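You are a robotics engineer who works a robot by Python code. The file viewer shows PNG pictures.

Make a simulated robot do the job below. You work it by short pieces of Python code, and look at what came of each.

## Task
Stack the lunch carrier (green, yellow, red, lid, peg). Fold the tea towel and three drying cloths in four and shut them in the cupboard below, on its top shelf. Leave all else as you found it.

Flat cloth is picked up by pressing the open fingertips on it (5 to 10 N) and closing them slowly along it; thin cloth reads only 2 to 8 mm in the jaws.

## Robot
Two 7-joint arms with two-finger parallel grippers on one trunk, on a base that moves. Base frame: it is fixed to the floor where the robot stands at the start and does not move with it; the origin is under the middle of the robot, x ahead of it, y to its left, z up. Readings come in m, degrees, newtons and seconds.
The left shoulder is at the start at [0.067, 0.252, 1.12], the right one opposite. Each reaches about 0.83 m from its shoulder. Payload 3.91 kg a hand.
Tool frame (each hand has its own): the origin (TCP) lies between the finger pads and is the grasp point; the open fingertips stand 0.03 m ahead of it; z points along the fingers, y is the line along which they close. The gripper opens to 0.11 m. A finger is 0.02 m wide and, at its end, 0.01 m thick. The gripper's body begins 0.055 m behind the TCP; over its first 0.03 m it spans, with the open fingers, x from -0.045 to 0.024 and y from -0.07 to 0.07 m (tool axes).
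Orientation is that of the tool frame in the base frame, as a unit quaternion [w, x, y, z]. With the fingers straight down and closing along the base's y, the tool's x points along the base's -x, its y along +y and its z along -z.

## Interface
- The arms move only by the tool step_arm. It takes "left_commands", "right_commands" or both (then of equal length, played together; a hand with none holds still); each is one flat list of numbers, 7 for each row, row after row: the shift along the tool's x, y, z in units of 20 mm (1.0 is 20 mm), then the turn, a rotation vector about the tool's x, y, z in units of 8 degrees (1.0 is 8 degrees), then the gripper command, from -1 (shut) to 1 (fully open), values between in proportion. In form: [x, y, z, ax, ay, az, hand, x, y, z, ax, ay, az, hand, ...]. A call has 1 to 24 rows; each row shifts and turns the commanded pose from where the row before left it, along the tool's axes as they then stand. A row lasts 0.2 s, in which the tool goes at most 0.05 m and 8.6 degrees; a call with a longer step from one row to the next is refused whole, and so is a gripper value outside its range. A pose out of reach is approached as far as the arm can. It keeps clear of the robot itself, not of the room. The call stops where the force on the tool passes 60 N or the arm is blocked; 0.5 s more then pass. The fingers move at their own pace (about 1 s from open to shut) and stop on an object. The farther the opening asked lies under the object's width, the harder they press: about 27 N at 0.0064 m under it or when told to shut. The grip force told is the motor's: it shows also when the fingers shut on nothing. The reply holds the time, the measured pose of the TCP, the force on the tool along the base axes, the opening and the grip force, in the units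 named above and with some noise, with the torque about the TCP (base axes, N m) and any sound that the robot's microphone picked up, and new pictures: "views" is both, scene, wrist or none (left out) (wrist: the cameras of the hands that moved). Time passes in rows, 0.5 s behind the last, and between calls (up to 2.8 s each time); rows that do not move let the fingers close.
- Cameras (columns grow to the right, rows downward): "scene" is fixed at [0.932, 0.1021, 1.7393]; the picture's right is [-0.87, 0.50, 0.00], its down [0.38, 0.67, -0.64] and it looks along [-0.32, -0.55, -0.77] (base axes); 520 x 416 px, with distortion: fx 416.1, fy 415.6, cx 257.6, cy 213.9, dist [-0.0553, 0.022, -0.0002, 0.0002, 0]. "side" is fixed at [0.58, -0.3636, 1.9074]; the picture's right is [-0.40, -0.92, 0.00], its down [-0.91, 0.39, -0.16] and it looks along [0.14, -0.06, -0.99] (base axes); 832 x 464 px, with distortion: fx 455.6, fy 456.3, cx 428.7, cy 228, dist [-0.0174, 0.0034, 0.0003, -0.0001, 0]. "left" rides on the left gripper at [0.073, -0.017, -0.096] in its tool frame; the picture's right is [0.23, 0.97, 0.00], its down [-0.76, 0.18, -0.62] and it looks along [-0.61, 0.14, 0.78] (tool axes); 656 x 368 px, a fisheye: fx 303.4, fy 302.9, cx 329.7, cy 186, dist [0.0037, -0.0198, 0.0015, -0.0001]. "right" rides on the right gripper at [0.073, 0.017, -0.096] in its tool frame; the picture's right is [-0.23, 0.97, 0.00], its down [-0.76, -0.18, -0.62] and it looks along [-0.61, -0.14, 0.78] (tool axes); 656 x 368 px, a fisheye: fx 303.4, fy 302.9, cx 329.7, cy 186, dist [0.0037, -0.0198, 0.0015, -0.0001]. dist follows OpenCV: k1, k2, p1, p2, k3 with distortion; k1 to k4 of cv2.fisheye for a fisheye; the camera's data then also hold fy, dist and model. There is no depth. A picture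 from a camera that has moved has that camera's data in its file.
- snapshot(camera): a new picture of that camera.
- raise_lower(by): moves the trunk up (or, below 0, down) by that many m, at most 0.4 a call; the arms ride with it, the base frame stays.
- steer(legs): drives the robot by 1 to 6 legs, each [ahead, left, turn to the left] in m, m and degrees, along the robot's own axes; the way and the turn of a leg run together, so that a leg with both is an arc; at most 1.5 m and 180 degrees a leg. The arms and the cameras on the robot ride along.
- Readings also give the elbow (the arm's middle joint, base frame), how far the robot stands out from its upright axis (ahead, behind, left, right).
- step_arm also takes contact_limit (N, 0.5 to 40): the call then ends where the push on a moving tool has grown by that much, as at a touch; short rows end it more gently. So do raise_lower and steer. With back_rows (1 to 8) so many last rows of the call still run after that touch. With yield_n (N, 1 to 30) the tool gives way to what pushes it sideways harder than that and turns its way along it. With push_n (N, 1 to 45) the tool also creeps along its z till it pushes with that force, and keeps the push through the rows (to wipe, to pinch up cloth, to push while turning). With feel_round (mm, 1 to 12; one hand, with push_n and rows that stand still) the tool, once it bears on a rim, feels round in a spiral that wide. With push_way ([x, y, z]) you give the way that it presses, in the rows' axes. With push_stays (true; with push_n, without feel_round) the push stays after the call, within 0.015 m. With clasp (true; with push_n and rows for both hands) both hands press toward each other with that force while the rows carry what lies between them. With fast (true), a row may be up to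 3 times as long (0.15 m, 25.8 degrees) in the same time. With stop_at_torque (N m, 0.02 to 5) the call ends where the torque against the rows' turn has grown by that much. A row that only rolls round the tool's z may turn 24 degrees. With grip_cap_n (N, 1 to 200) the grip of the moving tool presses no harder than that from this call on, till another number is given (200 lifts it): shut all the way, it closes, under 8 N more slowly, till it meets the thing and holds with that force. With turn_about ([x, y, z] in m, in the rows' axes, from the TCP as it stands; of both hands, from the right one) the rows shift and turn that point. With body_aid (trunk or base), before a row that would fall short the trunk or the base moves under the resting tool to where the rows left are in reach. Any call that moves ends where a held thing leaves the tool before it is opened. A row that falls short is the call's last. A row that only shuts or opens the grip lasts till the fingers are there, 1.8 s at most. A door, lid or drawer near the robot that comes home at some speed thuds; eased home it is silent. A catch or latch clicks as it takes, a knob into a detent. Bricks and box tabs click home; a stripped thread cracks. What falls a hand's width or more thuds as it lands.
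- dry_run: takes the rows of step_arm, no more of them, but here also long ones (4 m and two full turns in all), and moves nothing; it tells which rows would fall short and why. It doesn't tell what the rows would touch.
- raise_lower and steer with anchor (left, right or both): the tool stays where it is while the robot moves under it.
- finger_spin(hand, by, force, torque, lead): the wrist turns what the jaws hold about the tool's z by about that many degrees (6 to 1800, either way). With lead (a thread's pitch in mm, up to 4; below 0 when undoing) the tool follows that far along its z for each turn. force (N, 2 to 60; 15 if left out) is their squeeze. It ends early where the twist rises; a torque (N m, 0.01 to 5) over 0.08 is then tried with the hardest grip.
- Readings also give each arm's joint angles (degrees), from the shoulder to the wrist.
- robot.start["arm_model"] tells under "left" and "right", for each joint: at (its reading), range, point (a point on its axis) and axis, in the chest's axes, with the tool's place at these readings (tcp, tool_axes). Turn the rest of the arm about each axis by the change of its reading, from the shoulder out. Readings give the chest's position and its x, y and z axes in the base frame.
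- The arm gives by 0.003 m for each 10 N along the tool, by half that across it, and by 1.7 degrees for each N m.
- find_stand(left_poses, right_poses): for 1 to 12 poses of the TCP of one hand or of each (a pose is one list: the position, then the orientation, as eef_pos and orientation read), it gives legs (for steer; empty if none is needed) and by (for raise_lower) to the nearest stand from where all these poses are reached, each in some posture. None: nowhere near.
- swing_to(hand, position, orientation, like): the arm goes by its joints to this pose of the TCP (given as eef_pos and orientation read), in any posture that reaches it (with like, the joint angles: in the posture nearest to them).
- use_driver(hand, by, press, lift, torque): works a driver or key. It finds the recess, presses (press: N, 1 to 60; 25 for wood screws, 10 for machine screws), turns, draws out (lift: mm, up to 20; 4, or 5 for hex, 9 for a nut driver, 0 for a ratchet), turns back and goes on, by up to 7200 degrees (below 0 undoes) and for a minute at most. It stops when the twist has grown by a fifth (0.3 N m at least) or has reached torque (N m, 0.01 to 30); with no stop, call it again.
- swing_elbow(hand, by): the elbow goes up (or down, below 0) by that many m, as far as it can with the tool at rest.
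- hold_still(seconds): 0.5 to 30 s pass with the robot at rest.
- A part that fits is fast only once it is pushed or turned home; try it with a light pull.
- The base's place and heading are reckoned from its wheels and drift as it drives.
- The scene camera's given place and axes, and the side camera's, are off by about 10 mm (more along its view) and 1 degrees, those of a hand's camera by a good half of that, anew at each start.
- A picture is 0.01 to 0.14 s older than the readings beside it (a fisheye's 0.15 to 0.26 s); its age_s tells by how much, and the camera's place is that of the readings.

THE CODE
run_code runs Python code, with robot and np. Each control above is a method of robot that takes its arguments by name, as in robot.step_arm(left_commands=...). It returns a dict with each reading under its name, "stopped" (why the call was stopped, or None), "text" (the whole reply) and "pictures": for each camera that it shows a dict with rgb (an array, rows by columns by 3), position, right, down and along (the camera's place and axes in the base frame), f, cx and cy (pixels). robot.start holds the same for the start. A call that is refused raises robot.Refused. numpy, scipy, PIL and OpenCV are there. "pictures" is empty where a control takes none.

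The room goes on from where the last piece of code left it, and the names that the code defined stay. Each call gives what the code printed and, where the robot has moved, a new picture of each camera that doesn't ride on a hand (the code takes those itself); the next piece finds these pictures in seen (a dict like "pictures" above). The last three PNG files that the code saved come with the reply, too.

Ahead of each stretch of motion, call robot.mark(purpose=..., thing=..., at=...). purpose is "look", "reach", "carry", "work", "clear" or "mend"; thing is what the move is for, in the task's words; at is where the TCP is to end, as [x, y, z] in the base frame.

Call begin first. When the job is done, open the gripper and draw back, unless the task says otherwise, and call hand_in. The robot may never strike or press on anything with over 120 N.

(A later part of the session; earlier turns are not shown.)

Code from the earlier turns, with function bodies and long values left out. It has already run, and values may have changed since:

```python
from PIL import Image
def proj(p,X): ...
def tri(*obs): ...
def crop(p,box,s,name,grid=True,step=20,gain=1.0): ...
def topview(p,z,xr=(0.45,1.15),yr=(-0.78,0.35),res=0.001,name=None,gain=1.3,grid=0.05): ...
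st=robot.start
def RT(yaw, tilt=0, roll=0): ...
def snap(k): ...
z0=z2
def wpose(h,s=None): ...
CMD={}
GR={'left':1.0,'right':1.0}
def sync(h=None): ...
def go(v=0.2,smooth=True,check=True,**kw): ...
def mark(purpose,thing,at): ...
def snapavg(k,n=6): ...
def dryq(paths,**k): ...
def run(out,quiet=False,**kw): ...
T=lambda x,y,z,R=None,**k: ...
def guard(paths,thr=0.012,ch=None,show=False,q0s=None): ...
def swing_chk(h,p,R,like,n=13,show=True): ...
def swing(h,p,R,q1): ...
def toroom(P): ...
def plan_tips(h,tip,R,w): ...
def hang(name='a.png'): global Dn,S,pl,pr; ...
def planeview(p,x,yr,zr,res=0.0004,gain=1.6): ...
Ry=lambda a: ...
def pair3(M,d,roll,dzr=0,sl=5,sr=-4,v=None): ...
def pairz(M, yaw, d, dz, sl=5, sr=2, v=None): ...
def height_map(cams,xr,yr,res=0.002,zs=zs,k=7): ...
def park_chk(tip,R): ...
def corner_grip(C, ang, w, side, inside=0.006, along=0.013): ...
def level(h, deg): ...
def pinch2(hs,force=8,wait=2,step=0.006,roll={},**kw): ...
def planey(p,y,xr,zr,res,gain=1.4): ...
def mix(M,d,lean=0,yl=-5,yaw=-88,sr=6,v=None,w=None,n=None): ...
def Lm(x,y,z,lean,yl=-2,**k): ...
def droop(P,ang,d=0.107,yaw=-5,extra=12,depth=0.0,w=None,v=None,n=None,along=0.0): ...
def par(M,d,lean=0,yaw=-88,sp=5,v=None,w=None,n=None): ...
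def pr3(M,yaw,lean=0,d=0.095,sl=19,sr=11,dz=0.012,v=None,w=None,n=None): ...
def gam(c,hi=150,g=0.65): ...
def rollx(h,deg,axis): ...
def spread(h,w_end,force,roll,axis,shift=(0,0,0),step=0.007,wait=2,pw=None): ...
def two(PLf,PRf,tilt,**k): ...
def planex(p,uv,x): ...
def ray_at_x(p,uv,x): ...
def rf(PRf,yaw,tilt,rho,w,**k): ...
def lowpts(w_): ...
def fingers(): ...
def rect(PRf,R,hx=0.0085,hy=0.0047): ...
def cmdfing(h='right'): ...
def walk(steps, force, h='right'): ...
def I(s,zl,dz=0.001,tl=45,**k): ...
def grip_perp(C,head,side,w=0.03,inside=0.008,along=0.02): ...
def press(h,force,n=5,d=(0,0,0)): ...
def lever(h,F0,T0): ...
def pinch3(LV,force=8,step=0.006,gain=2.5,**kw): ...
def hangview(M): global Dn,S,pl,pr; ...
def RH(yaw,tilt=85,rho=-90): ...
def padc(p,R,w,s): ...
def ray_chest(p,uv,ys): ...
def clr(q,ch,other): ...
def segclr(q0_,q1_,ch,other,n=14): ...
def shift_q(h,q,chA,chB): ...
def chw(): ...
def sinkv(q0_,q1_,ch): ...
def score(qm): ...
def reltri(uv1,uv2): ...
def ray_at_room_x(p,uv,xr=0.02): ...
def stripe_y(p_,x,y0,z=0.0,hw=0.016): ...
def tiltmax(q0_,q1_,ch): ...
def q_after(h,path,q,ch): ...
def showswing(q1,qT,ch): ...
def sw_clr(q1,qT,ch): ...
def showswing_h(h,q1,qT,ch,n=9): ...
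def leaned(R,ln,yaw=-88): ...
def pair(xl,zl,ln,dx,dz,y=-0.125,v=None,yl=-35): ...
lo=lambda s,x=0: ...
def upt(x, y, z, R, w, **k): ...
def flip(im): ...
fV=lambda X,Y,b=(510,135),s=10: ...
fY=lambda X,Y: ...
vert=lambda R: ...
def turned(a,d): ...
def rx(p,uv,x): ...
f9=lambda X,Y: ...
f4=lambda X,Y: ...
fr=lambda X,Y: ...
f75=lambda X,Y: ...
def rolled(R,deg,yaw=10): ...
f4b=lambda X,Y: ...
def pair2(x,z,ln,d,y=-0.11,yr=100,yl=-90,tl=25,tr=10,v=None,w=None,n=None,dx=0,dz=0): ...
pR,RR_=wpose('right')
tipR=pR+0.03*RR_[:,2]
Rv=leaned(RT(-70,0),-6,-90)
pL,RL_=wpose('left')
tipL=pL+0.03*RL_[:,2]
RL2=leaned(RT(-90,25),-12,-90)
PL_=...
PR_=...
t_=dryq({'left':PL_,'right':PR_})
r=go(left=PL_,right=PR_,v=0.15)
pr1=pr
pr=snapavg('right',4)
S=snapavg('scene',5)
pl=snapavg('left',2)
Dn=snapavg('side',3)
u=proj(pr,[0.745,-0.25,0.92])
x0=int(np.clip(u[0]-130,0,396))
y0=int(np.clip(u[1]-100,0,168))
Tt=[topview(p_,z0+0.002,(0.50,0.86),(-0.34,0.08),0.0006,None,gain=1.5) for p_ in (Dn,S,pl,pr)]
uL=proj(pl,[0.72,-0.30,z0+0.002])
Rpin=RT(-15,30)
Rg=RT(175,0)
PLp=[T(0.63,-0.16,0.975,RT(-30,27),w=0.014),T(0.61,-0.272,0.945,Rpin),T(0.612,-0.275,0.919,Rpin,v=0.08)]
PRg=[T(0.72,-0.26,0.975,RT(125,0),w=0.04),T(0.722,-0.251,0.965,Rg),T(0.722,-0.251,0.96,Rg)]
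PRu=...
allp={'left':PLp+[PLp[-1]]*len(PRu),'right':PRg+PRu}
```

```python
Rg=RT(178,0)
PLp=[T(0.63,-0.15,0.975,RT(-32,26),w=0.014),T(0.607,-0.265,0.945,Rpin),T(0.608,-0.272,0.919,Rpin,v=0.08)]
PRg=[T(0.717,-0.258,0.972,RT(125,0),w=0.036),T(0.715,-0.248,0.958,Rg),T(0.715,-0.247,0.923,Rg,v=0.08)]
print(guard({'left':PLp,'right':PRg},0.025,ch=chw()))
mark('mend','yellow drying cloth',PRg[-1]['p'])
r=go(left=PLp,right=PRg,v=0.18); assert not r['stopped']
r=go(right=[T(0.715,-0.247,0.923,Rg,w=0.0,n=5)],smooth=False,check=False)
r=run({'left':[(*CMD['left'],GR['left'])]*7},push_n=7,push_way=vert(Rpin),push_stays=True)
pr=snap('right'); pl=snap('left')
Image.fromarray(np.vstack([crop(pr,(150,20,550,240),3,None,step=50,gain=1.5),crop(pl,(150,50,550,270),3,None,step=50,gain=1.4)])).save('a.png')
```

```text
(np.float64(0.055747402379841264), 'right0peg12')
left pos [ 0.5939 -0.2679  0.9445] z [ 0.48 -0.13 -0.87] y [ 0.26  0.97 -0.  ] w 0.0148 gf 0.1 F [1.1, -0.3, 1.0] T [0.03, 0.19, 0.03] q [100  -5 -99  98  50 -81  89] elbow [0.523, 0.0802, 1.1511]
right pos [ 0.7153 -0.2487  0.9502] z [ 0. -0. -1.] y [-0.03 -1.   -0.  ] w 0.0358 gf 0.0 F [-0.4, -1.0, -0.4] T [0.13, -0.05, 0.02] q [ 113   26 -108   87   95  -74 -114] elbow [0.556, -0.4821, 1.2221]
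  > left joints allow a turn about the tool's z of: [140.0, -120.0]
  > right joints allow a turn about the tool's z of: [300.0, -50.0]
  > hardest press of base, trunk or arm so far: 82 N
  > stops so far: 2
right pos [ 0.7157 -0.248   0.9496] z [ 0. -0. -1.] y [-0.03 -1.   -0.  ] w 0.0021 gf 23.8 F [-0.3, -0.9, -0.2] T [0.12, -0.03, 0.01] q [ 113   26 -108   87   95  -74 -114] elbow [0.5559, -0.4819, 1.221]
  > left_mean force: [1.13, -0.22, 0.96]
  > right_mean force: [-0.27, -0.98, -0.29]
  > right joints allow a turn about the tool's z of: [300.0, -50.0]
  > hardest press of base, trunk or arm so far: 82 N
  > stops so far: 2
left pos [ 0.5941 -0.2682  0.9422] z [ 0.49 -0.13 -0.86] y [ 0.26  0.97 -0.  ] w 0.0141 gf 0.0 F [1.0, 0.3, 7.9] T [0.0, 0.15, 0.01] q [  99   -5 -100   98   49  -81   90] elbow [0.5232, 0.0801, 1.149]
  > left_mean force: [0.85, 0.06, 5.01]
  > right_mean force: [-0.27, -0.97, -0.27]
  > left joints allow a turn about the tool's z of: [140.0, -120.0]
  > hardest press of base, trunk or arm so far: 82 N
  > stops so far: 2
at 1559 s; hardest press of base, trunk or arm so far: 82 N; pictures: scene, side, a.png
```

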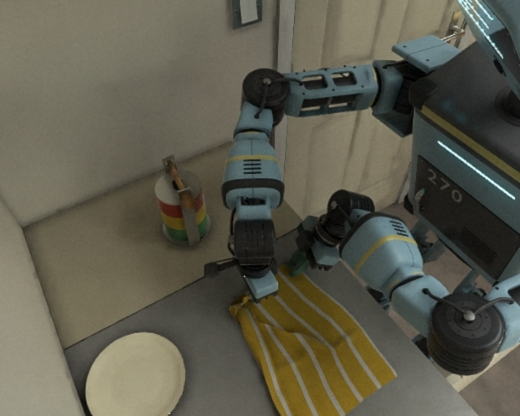

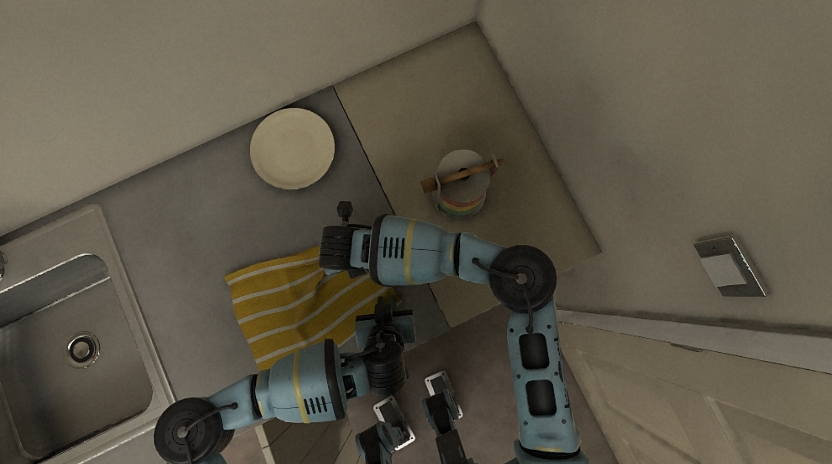

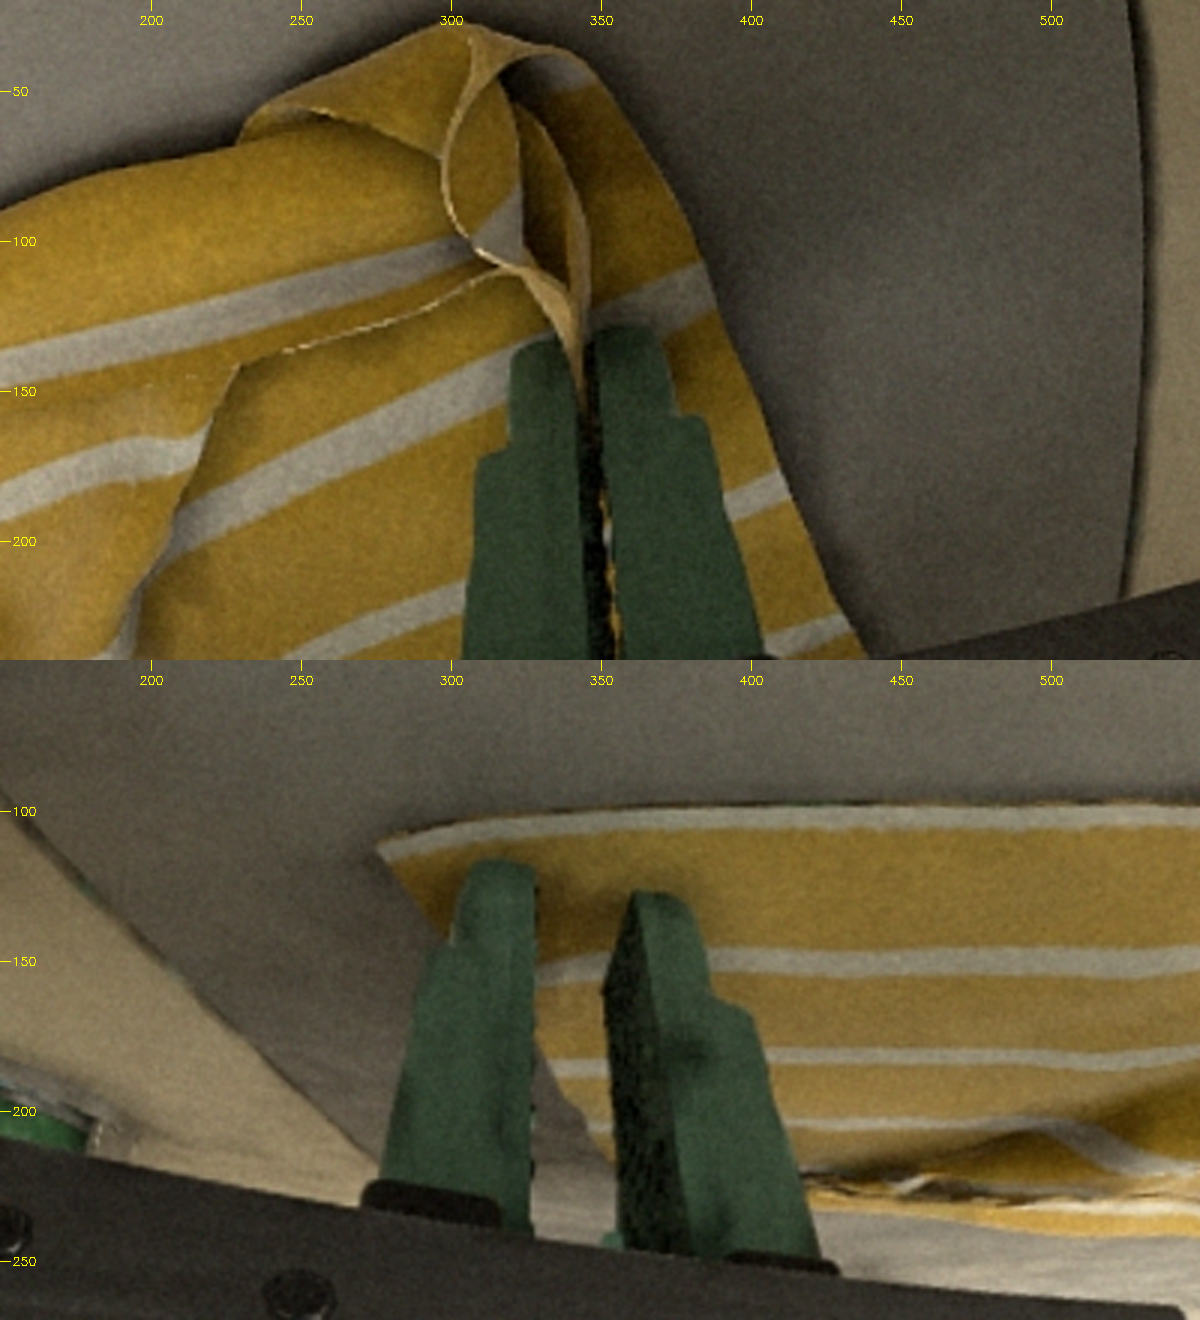

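```python
PRu=[T(0.735,-0.25,0.962,RT(145,0)),T(0.778,-0.255,0.988,RT(90,3)),T(0.80,-0.258,0.985,RT(55,6))]
print(guard({'right':PRu},0.025,ch=chw()))
mark('mend','yellow drying cloth',(0.83,-0.268,0.96))
r=go(right=PRu,v=0.12,contact_limit=5)
pr=snap('right'); pl=snap('left'); S=snapavg('scene',4)
Image.fromarray(np.vstack([crop(pr,(150,20,550,240),3,None,step=50,gain=1.5),crop(pl,(250,130,650,290),3,None,step=50,gain=1.4)])).save('a.png')
crop(S,(190,240,350,400),6,'b.png',step=20,gain=1.8); print(st['left_ft_force'])
```

```text
(np.float64(0.055184883524457336), 'right1peg12')
right pos [ 0.7986 -0.2616  1.0125] z [ 0.06  0.08 -0.99] y [-0.82  0.57 -0.  ] w 0.002 gf 23.9 F [-0.5, -0.7, -0.6] T [0.1, -0.07, 0.04] q [ 119   22 -110   68  106  -73   -8] elbow [0.5591, -0.461, 1.254]
  > right joints allow a turn about the tool's z of: [190.0, -160.0]
  > hardest press of base, trunk or arm so far: 82 N
  > stops so far: 2
[1.0, 0.6, 7.1]
at 1565 s; hardest press of base, trunk or arm so far: 82 N; pictures: scene, side, a.png, b.png
```

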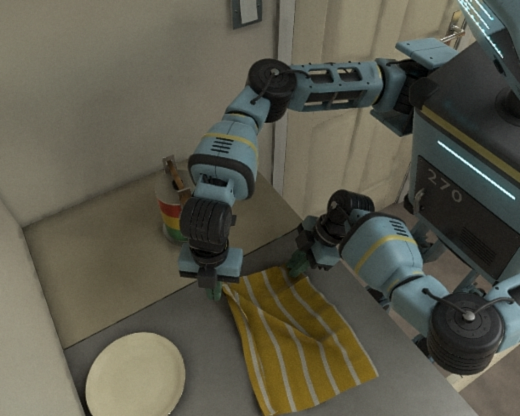

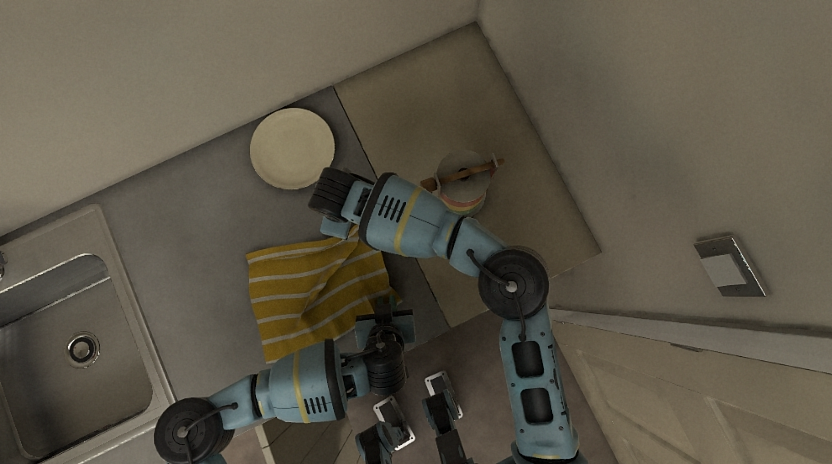

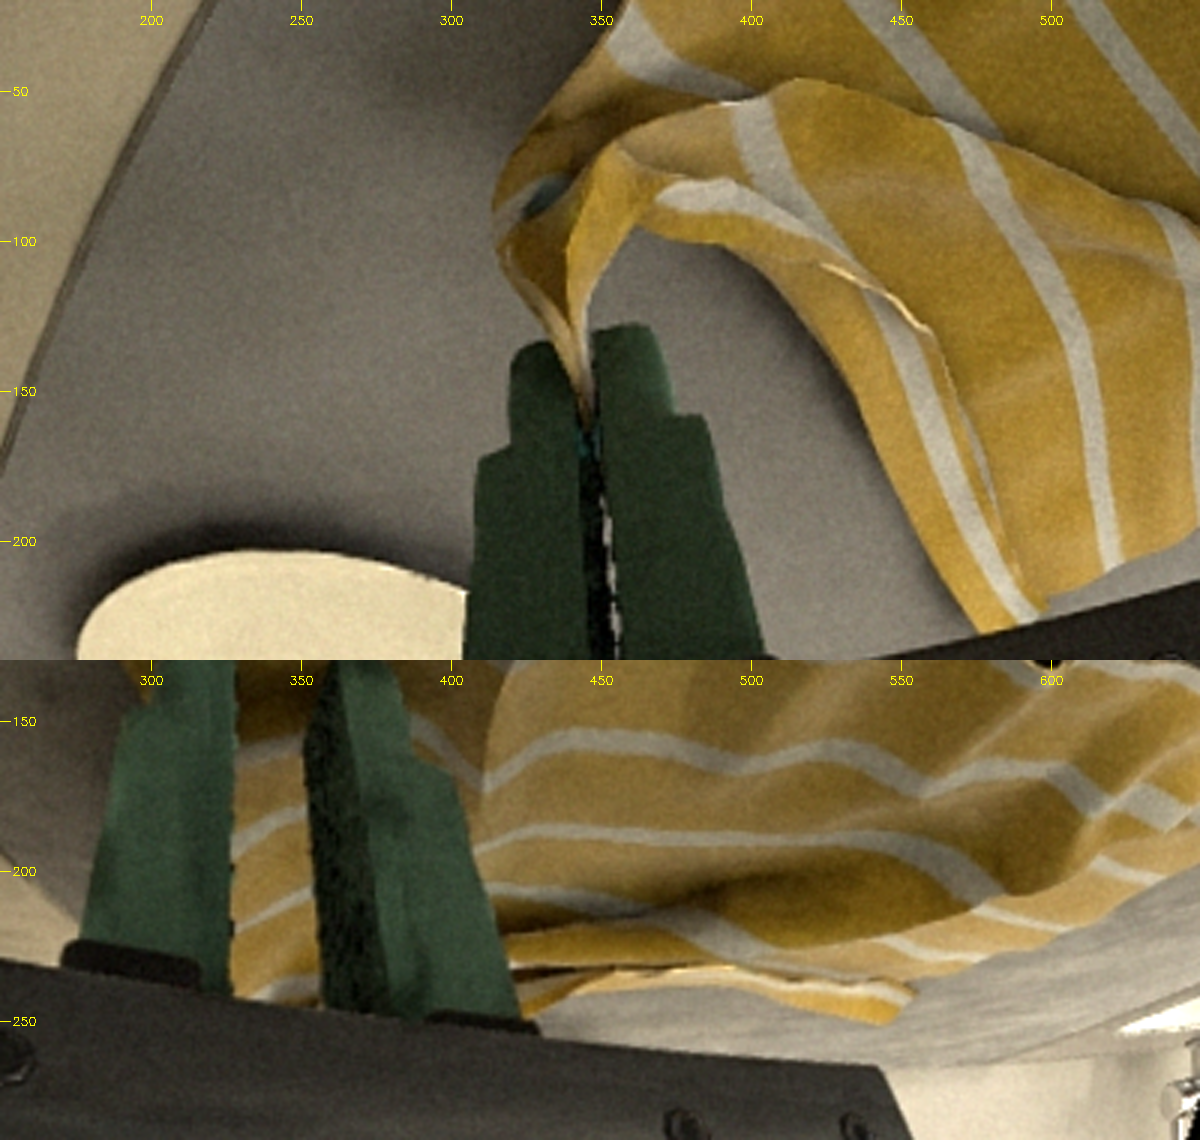

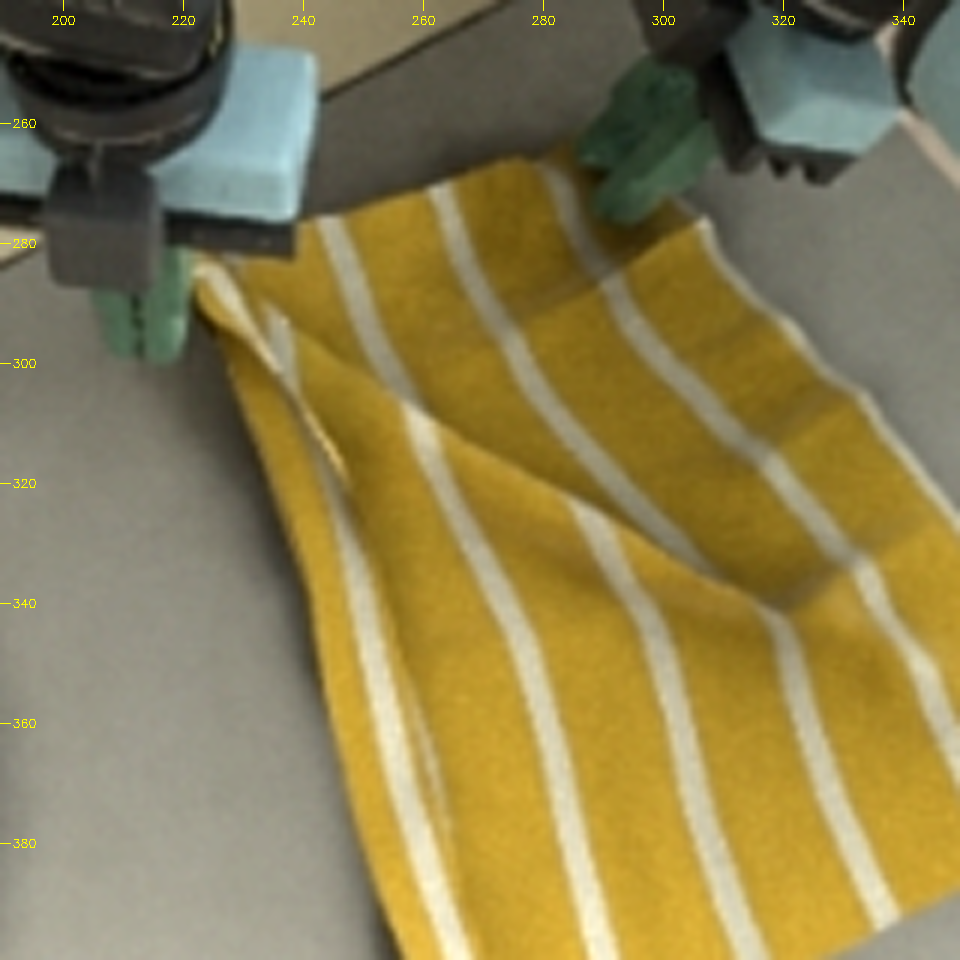

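```python
PRu=[T(0.815,-0.266,0.975,RT(5,8)),T(0.828,-0.282,0.955,RT(-48,10))]
print(guard({'right':PRu},0.025,ch=chw(),show=True)); t_=dryq({'right':PRu}); print(t_); assert 'every row' in t_
mark('mend','yellow drying cloth',PRu[-1]['p'])
r=go(right=PRu,v=0.12,contact_limit=5)
pr=snap('right'); pl=snap('left'); S=snapavg('scene',4)
Image.fromarray(np.vstack([crop(pr,(150,0,550,220),3,None,step=50,gain=1.5),crop(pl,(250,130,650,290),3,None,step=50,gain=1.4)])).save('a.png')
crop(S,(180,240,380,416),5,'b.png',step=20,gain=1.8); print(st['left_ft_force'])
```

```text
right 0 [ 0.811 -0.266  1.005] min 0.074 peg8 [ 121   20 -117   68  104  -69   44] elbow [ 0.56 -0.47  1.26] err 0.000
   right 1 [ 0.825 -0.278  0.985] min 0.075 peg14 [ 120   13 -123   59  106  -71   94] elbow [ 0.57 -0.43  1.26] err 0.000
(np.float64(0.0743819517273586), 'right0peg8')
every row is in reach
right pos [ 0.8244 -0.2783  0.9817] z [ 0.11 -0.13 -0.98] y [ 0.74  0.67 -0.  ] w 0.002 gf 22.8 F [-0.3, -1.4, -0.7] T [0.17, -0.04, 0.07] q [ 120   13 -122   59  105  -72   94] elbow [0.5647, -0.4149, 1.255]
  > right joints allow a turn about the tool's z of: [80.0, -260.0]
  > hardest press of base, trunk or arm so far: 82 N
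  > stops so far: 2
[0.5, 0.5, 7.1]
at 1568 s; hardest press of base, trunk or arm so far: 82 N; pictures: scene, side, a.png, b.png
```

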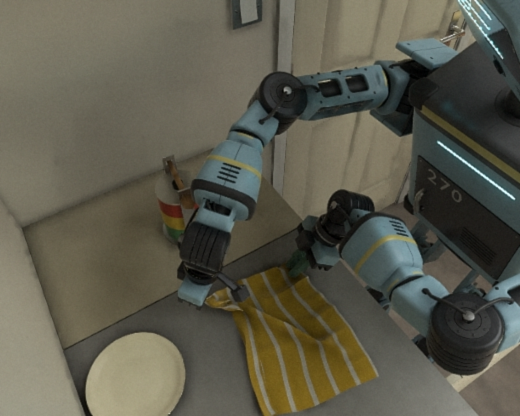

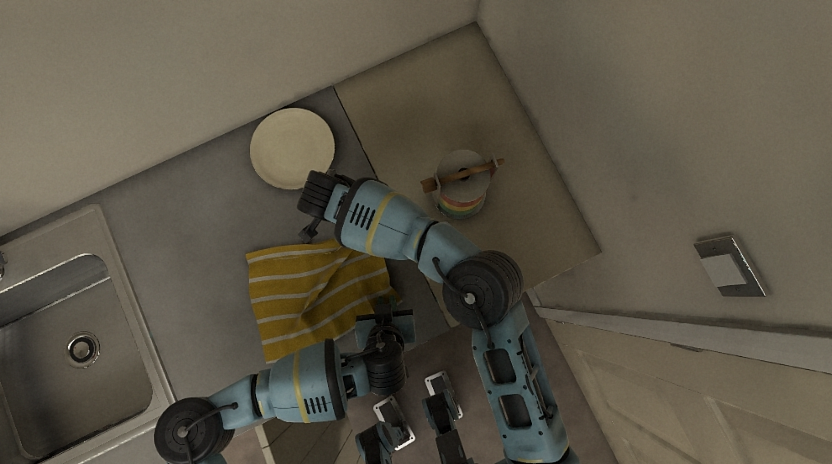

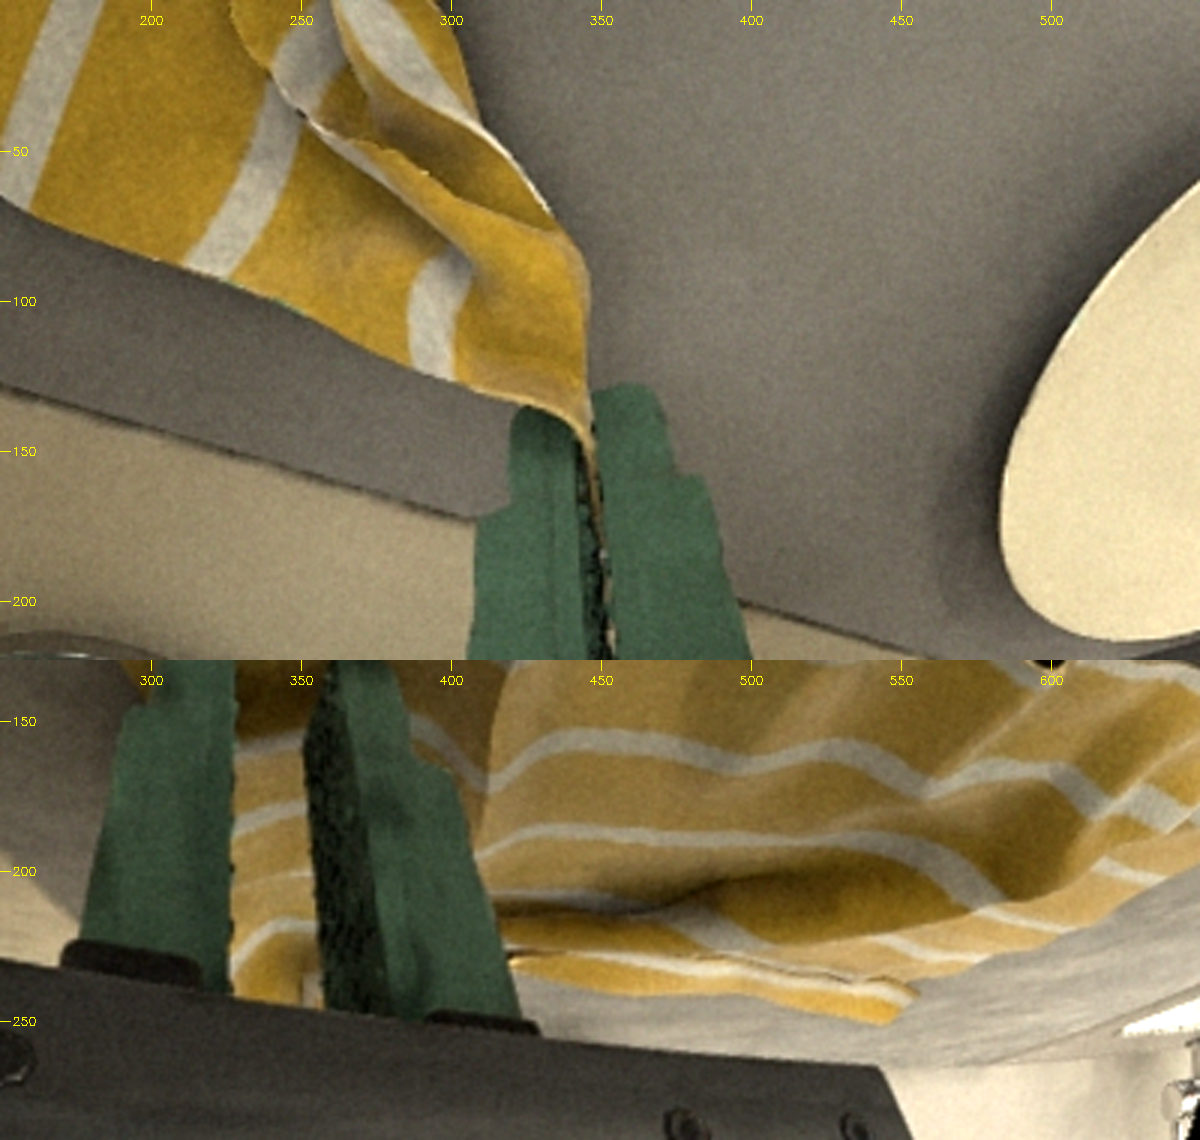

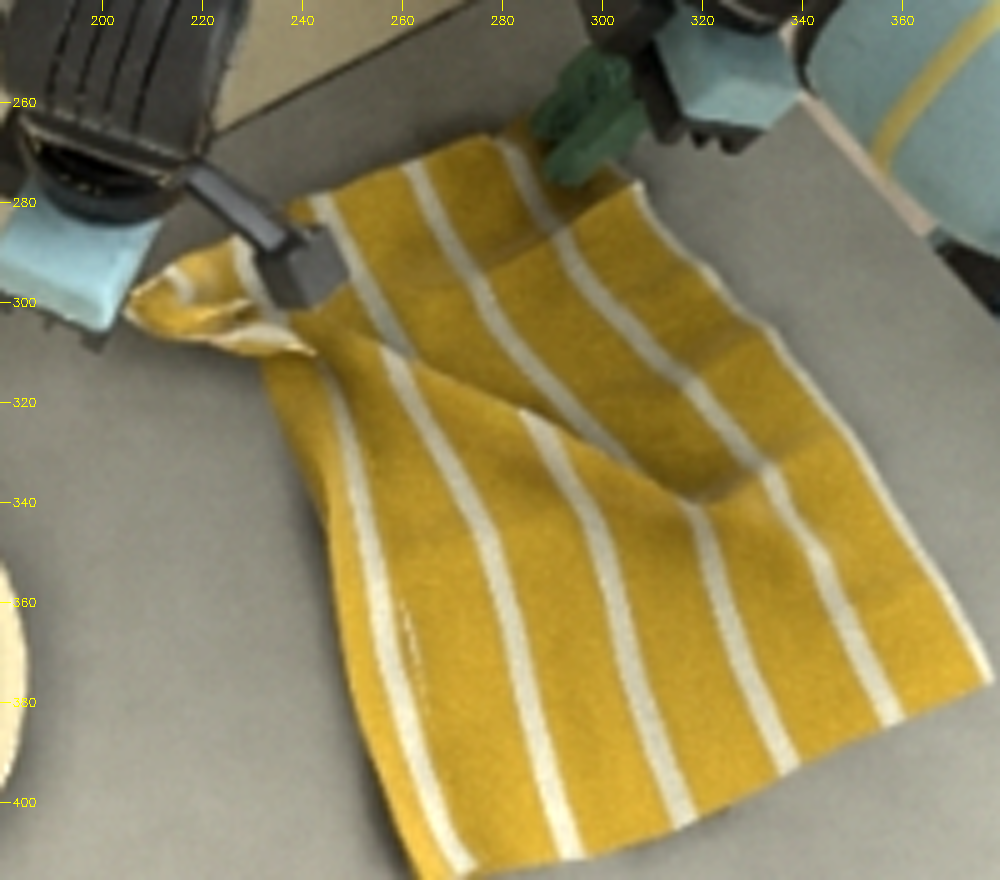

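```python
sync('left'); Rs=RT(-45,20)
PL_=[T(0.607,-0.27,0.96,Rpin),T(0.66,-0.12,0.99,RT(-30,25)),T(0.762,-0.02,0.965,Rs,w=0.016)]
pR,RR_=wpose('right')
PR_=[T(0.828,-0.282,0.952,RR_),T(0.826,-0.286,0.942,RR_),T(0.824,-0.29,0.932,RR_)]
print(guard({'left':PL_,'right':PR_},0.025,ch=chw())); t_=dryq({'left':PL_,'right':PR_}); print(t_); assert 'every row' in t_
mark('mend','yellow drying cloth',PL_[-1]['p'])
r=go(left=PL_,right=PR_,v=0.2); assert not r['stopped']
pr=snap('right'); pl=snapavg('left',2); S=snapavg('scene',4); Dn=snapavg('side',3)
Image.fromarray(np.vstack([crop(pr,(150,0,550,220),3,None,step=50,gain=1.5),crop(pl,(150,0,550,220),3,None,step=50,gain=1.3)])).save('a.png')
Tt=[topview(p_,z0+0.004,(0.52,0.88),(-0.34,0.08),0.0006,None,gain=1.5) for p_ in (Dn,S,pl,pr)]
Image.fromarray(np.vstack([np.hstack(Tt[:2]),np.hstack(Tt[2:])])).save('b.png')
```

```text
(np.float64(0.058863596405346816), 'right2peg8')
every row is in reach
left pos [ 0.7544 -0.0122  0.9906] z [ 0.24 -0.24 -0.94] y [ 0.71  0.71 -0.  ] w 0.0141 gf 0.0 F [0.6, -0.9, 0.3] T [0.12, 0.08, 0.03] q [104  29 -90  84  84 -68   7] elbow [0.4882, 0.2729, 1.1821]
right pos [ 0.8217 -0.2868  0.9589] z [ 0.12 -0.13 -0.98] y [0.74 0.67 0.  ] w 0.002 gf 23.9 F [-0.3, -1.4, -0.7] T [0.17, -0.04, 0.07] q [ 118   15 -122   61  103  -70   95] elbow [0.566, -0.4229, 1.244]
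  > left joints allow a turn about the tool's z of: [170.0, -160.0]
  > right joints allow a turn about the tool's z of: [80.0, -260.0]
  > hardest press of base, trunk or arm so far: 82 N
  > stops so far: 2
at 1571 s; hardest press of base, trunk or arm so far: 82 N; pictures: scene, side, a.png, b.png
```

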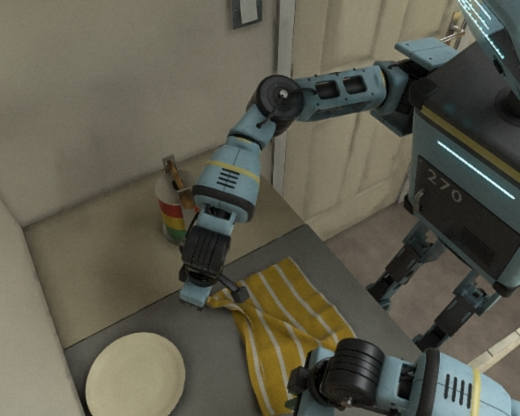

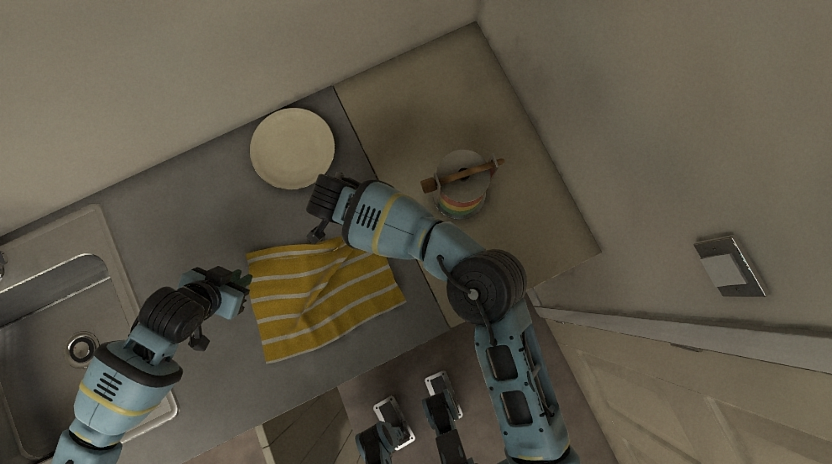

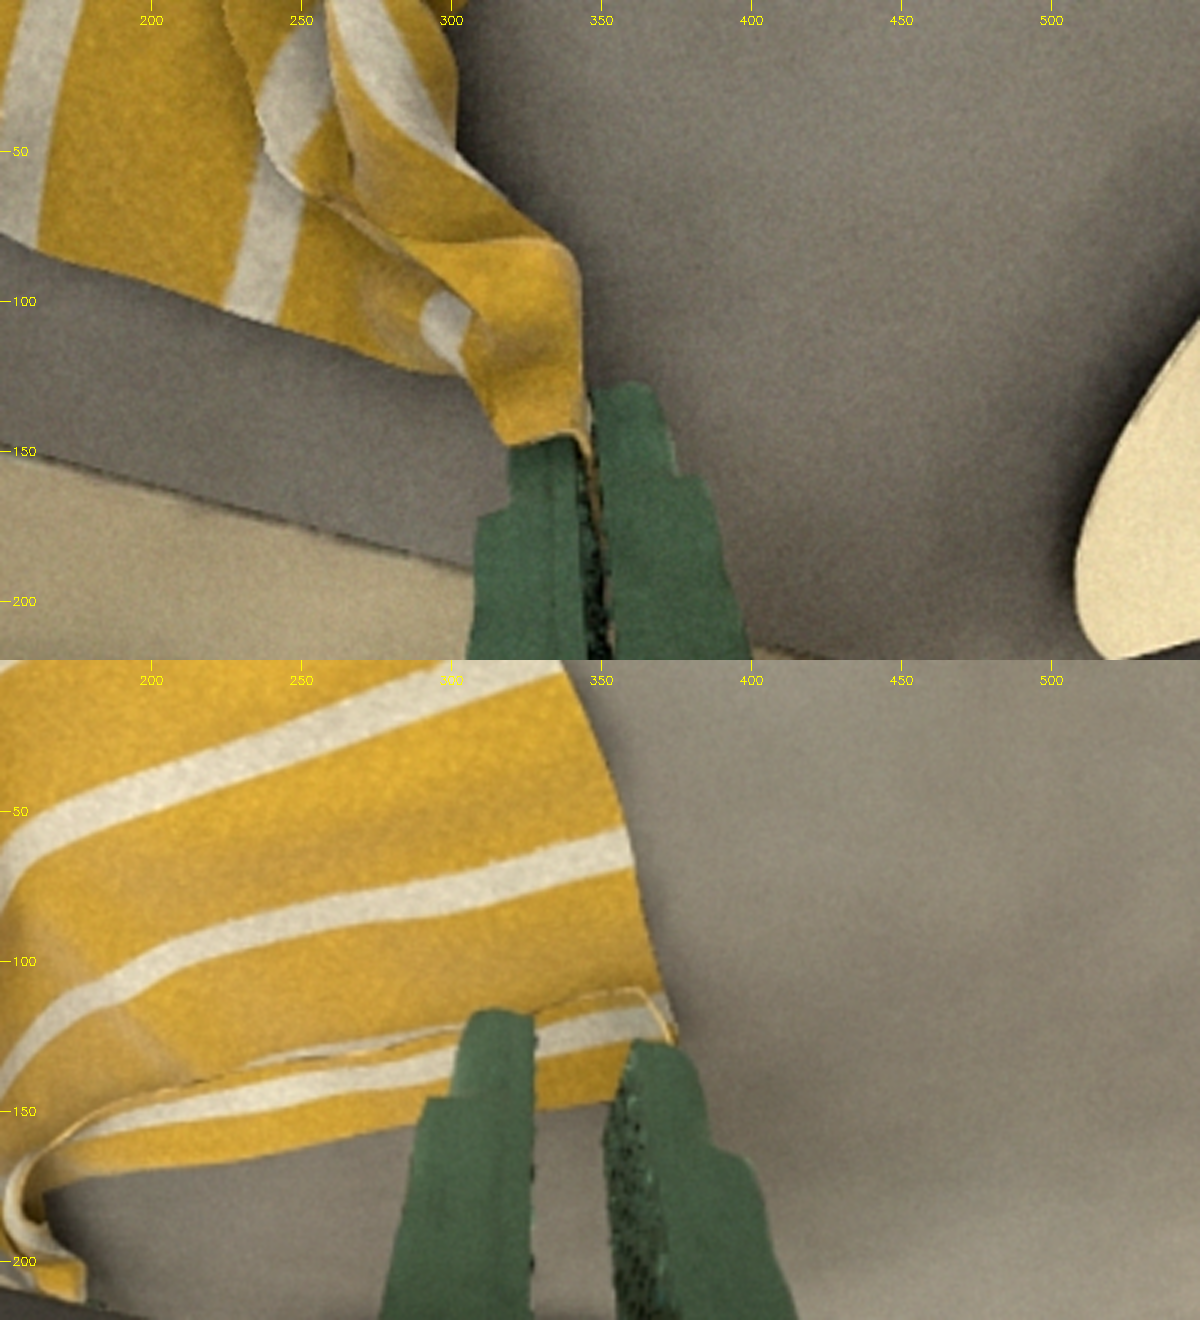

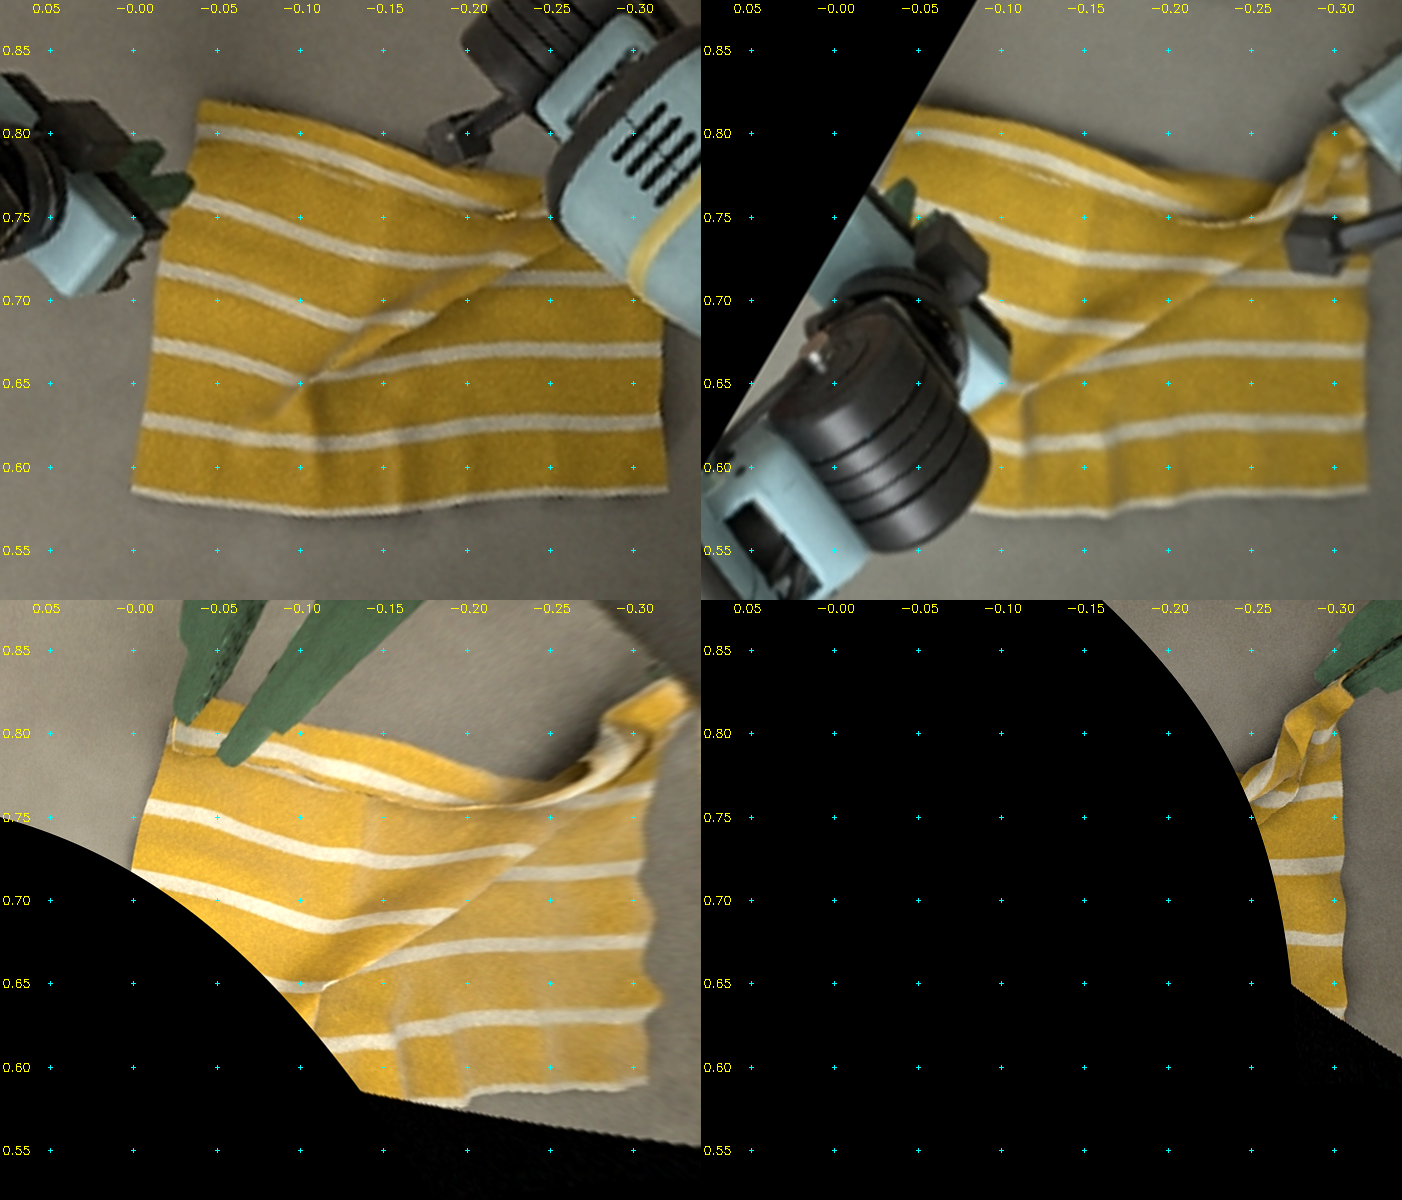

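```python
Rs=RT(-12,22)
PL_=[T(0.793,-0.044,0.945,Rs,w=0.012),T(0.796,-0.046,0.922,Rs,v=0.08)]
PL2=[T(0.805,-0.015,0.922,Rs),T(0.815,0.010,0.922,Rs)]
print(guard({'left':PL_+PL2},0.025,ch=chw(),show=True)); t_=dryq({'left':PL_+PL2}); print(t_); assert 'every row' in t_
mark('mend','yellow drying cloth',PL2[-1]['p'])
r=go(left=PL_,v=0.15); assert not r['stopped']
r=run({'left':[(*CMD['left'],GR['left'])]*5},push_n=3.5,push_way=vert(Rs))
p_,_=wpose('left'); zt=(p_+0.03*Rs[:,2])[2]-0.0015
r=go(left=[T(0.805,-0.015,zt,Rs),T(0.815,0.010,zt,Rs)],v=0.05,push_n=3.5,push_way=vert(Rs),check=False)
print(st['right_ft_force'])
pr=snap('right'); pl=snapavg('left',2); S=snapavg('scene',4); Dn=snapavg('side',3)
Image.fromarray(np.vstack([crop(pr,(150,0,550,220),3,None,step=50,gain=1.5),crop(pl,(50,0,450,220),3,None,step=50,gain=1.3)])).save('a.png')
Tt=[topview(p_,z0+0.004,(0.52,0.88),(-0.34,0.08),0.0006,None,gain=1.5) for p_ in (Dn,S,pl,pr)]
Image.fromarray(np.vstack([np.hstack(Tt[:2]),np.hstack(Tt[2:])])).save('b.png')
```

```text
left 0 [ 0.782 -0.042  0.973] min 0.103 counter12 [103  20 -92  80  70 -70  47] elbow [0.51 0.21 1.18] err 0.000
   left 1 [ 0.785 -0.044  0.95 ] min 0.080 counter12 [101  19 -93  78  69 -68  46] elbow [0.51 0.2  1.16] err 0.000
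   left 2 [ 0.794 -0.013  0.95 ] min 0.080 counter12 [101  22 -92  77  70 -66  42] elbow [0.51 0.22 1.16] err 0.000
   left 3 [0.804 0.012 0.95 ] min 0.080 counter12 [101  24 -92  75  71 -66  38] elbow [0.5  0.23 1.16] err 0.000
(np.float64(0.07957019005717794), 'left2counter12')
every row is in reach
left pos [ 0.7843 -0.0429  0.9464] z [ 0.36 -0.08 -0.93] y [0.21 0.98 0.  ] w 0.0112 gf 0.0 F [0.5, -0.3, 0.6] T [0.03, 0.09, 0.04] q [102  19 -95  77  70 -66  47] elbow [0.5089, 0.219, 1.1681]
  > left joints allow a turn about the tool's z of: [220.0, -130.0]
  > hardest press of base, trunk or arm so far: 82 N
  > stops so far: 2
left pos [ 0.7844 -0.043   0.942 ] z [ 0.36 -0.08 -0.93] y [0.21 0.98 0.  ] w 0.0113 gf 0.2 F [0.8, -0.3, 1.8] T [0.07, 0.11, 0.03] q [102  19 -95  77  70 -66  47] elbow [0.509, 0.219, 1.1649]
  > left_mean force: [0.71, -0.4, 0.64]
  > right_mean force: [-0.15, -1.48, -0.79]
  > left joints allow a turn about the tool's z of: [220.0, -130.0]
  > hardest press of base, trunk or arm so far: 82 N
  > stops so far: 2
left pos [0.8033 0.0123 0.9417] z [ 0.37 -0.08 -0.93] y [ 0.2   0.98 -0.  ] w 0.0109 gf 0.1 F [0.2, -2.1, 3.1] T [0.02, 0.11, 0.03] q [101  24 -93  74  71 -64  39] elbow [0.498, 0.2459, 1.1619]
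  > left joints allow a turn about the tool's z of: [210.0, -140.0]
  > hardest press of base, trunk or arm so far: 82 N
  > stops so far: 2
[-0.2, -0.4, -0.9]
at 1577 s; hardest press of base, trunk or arm so far: 82 N; pictures: scene, side, a.png, b.png
```

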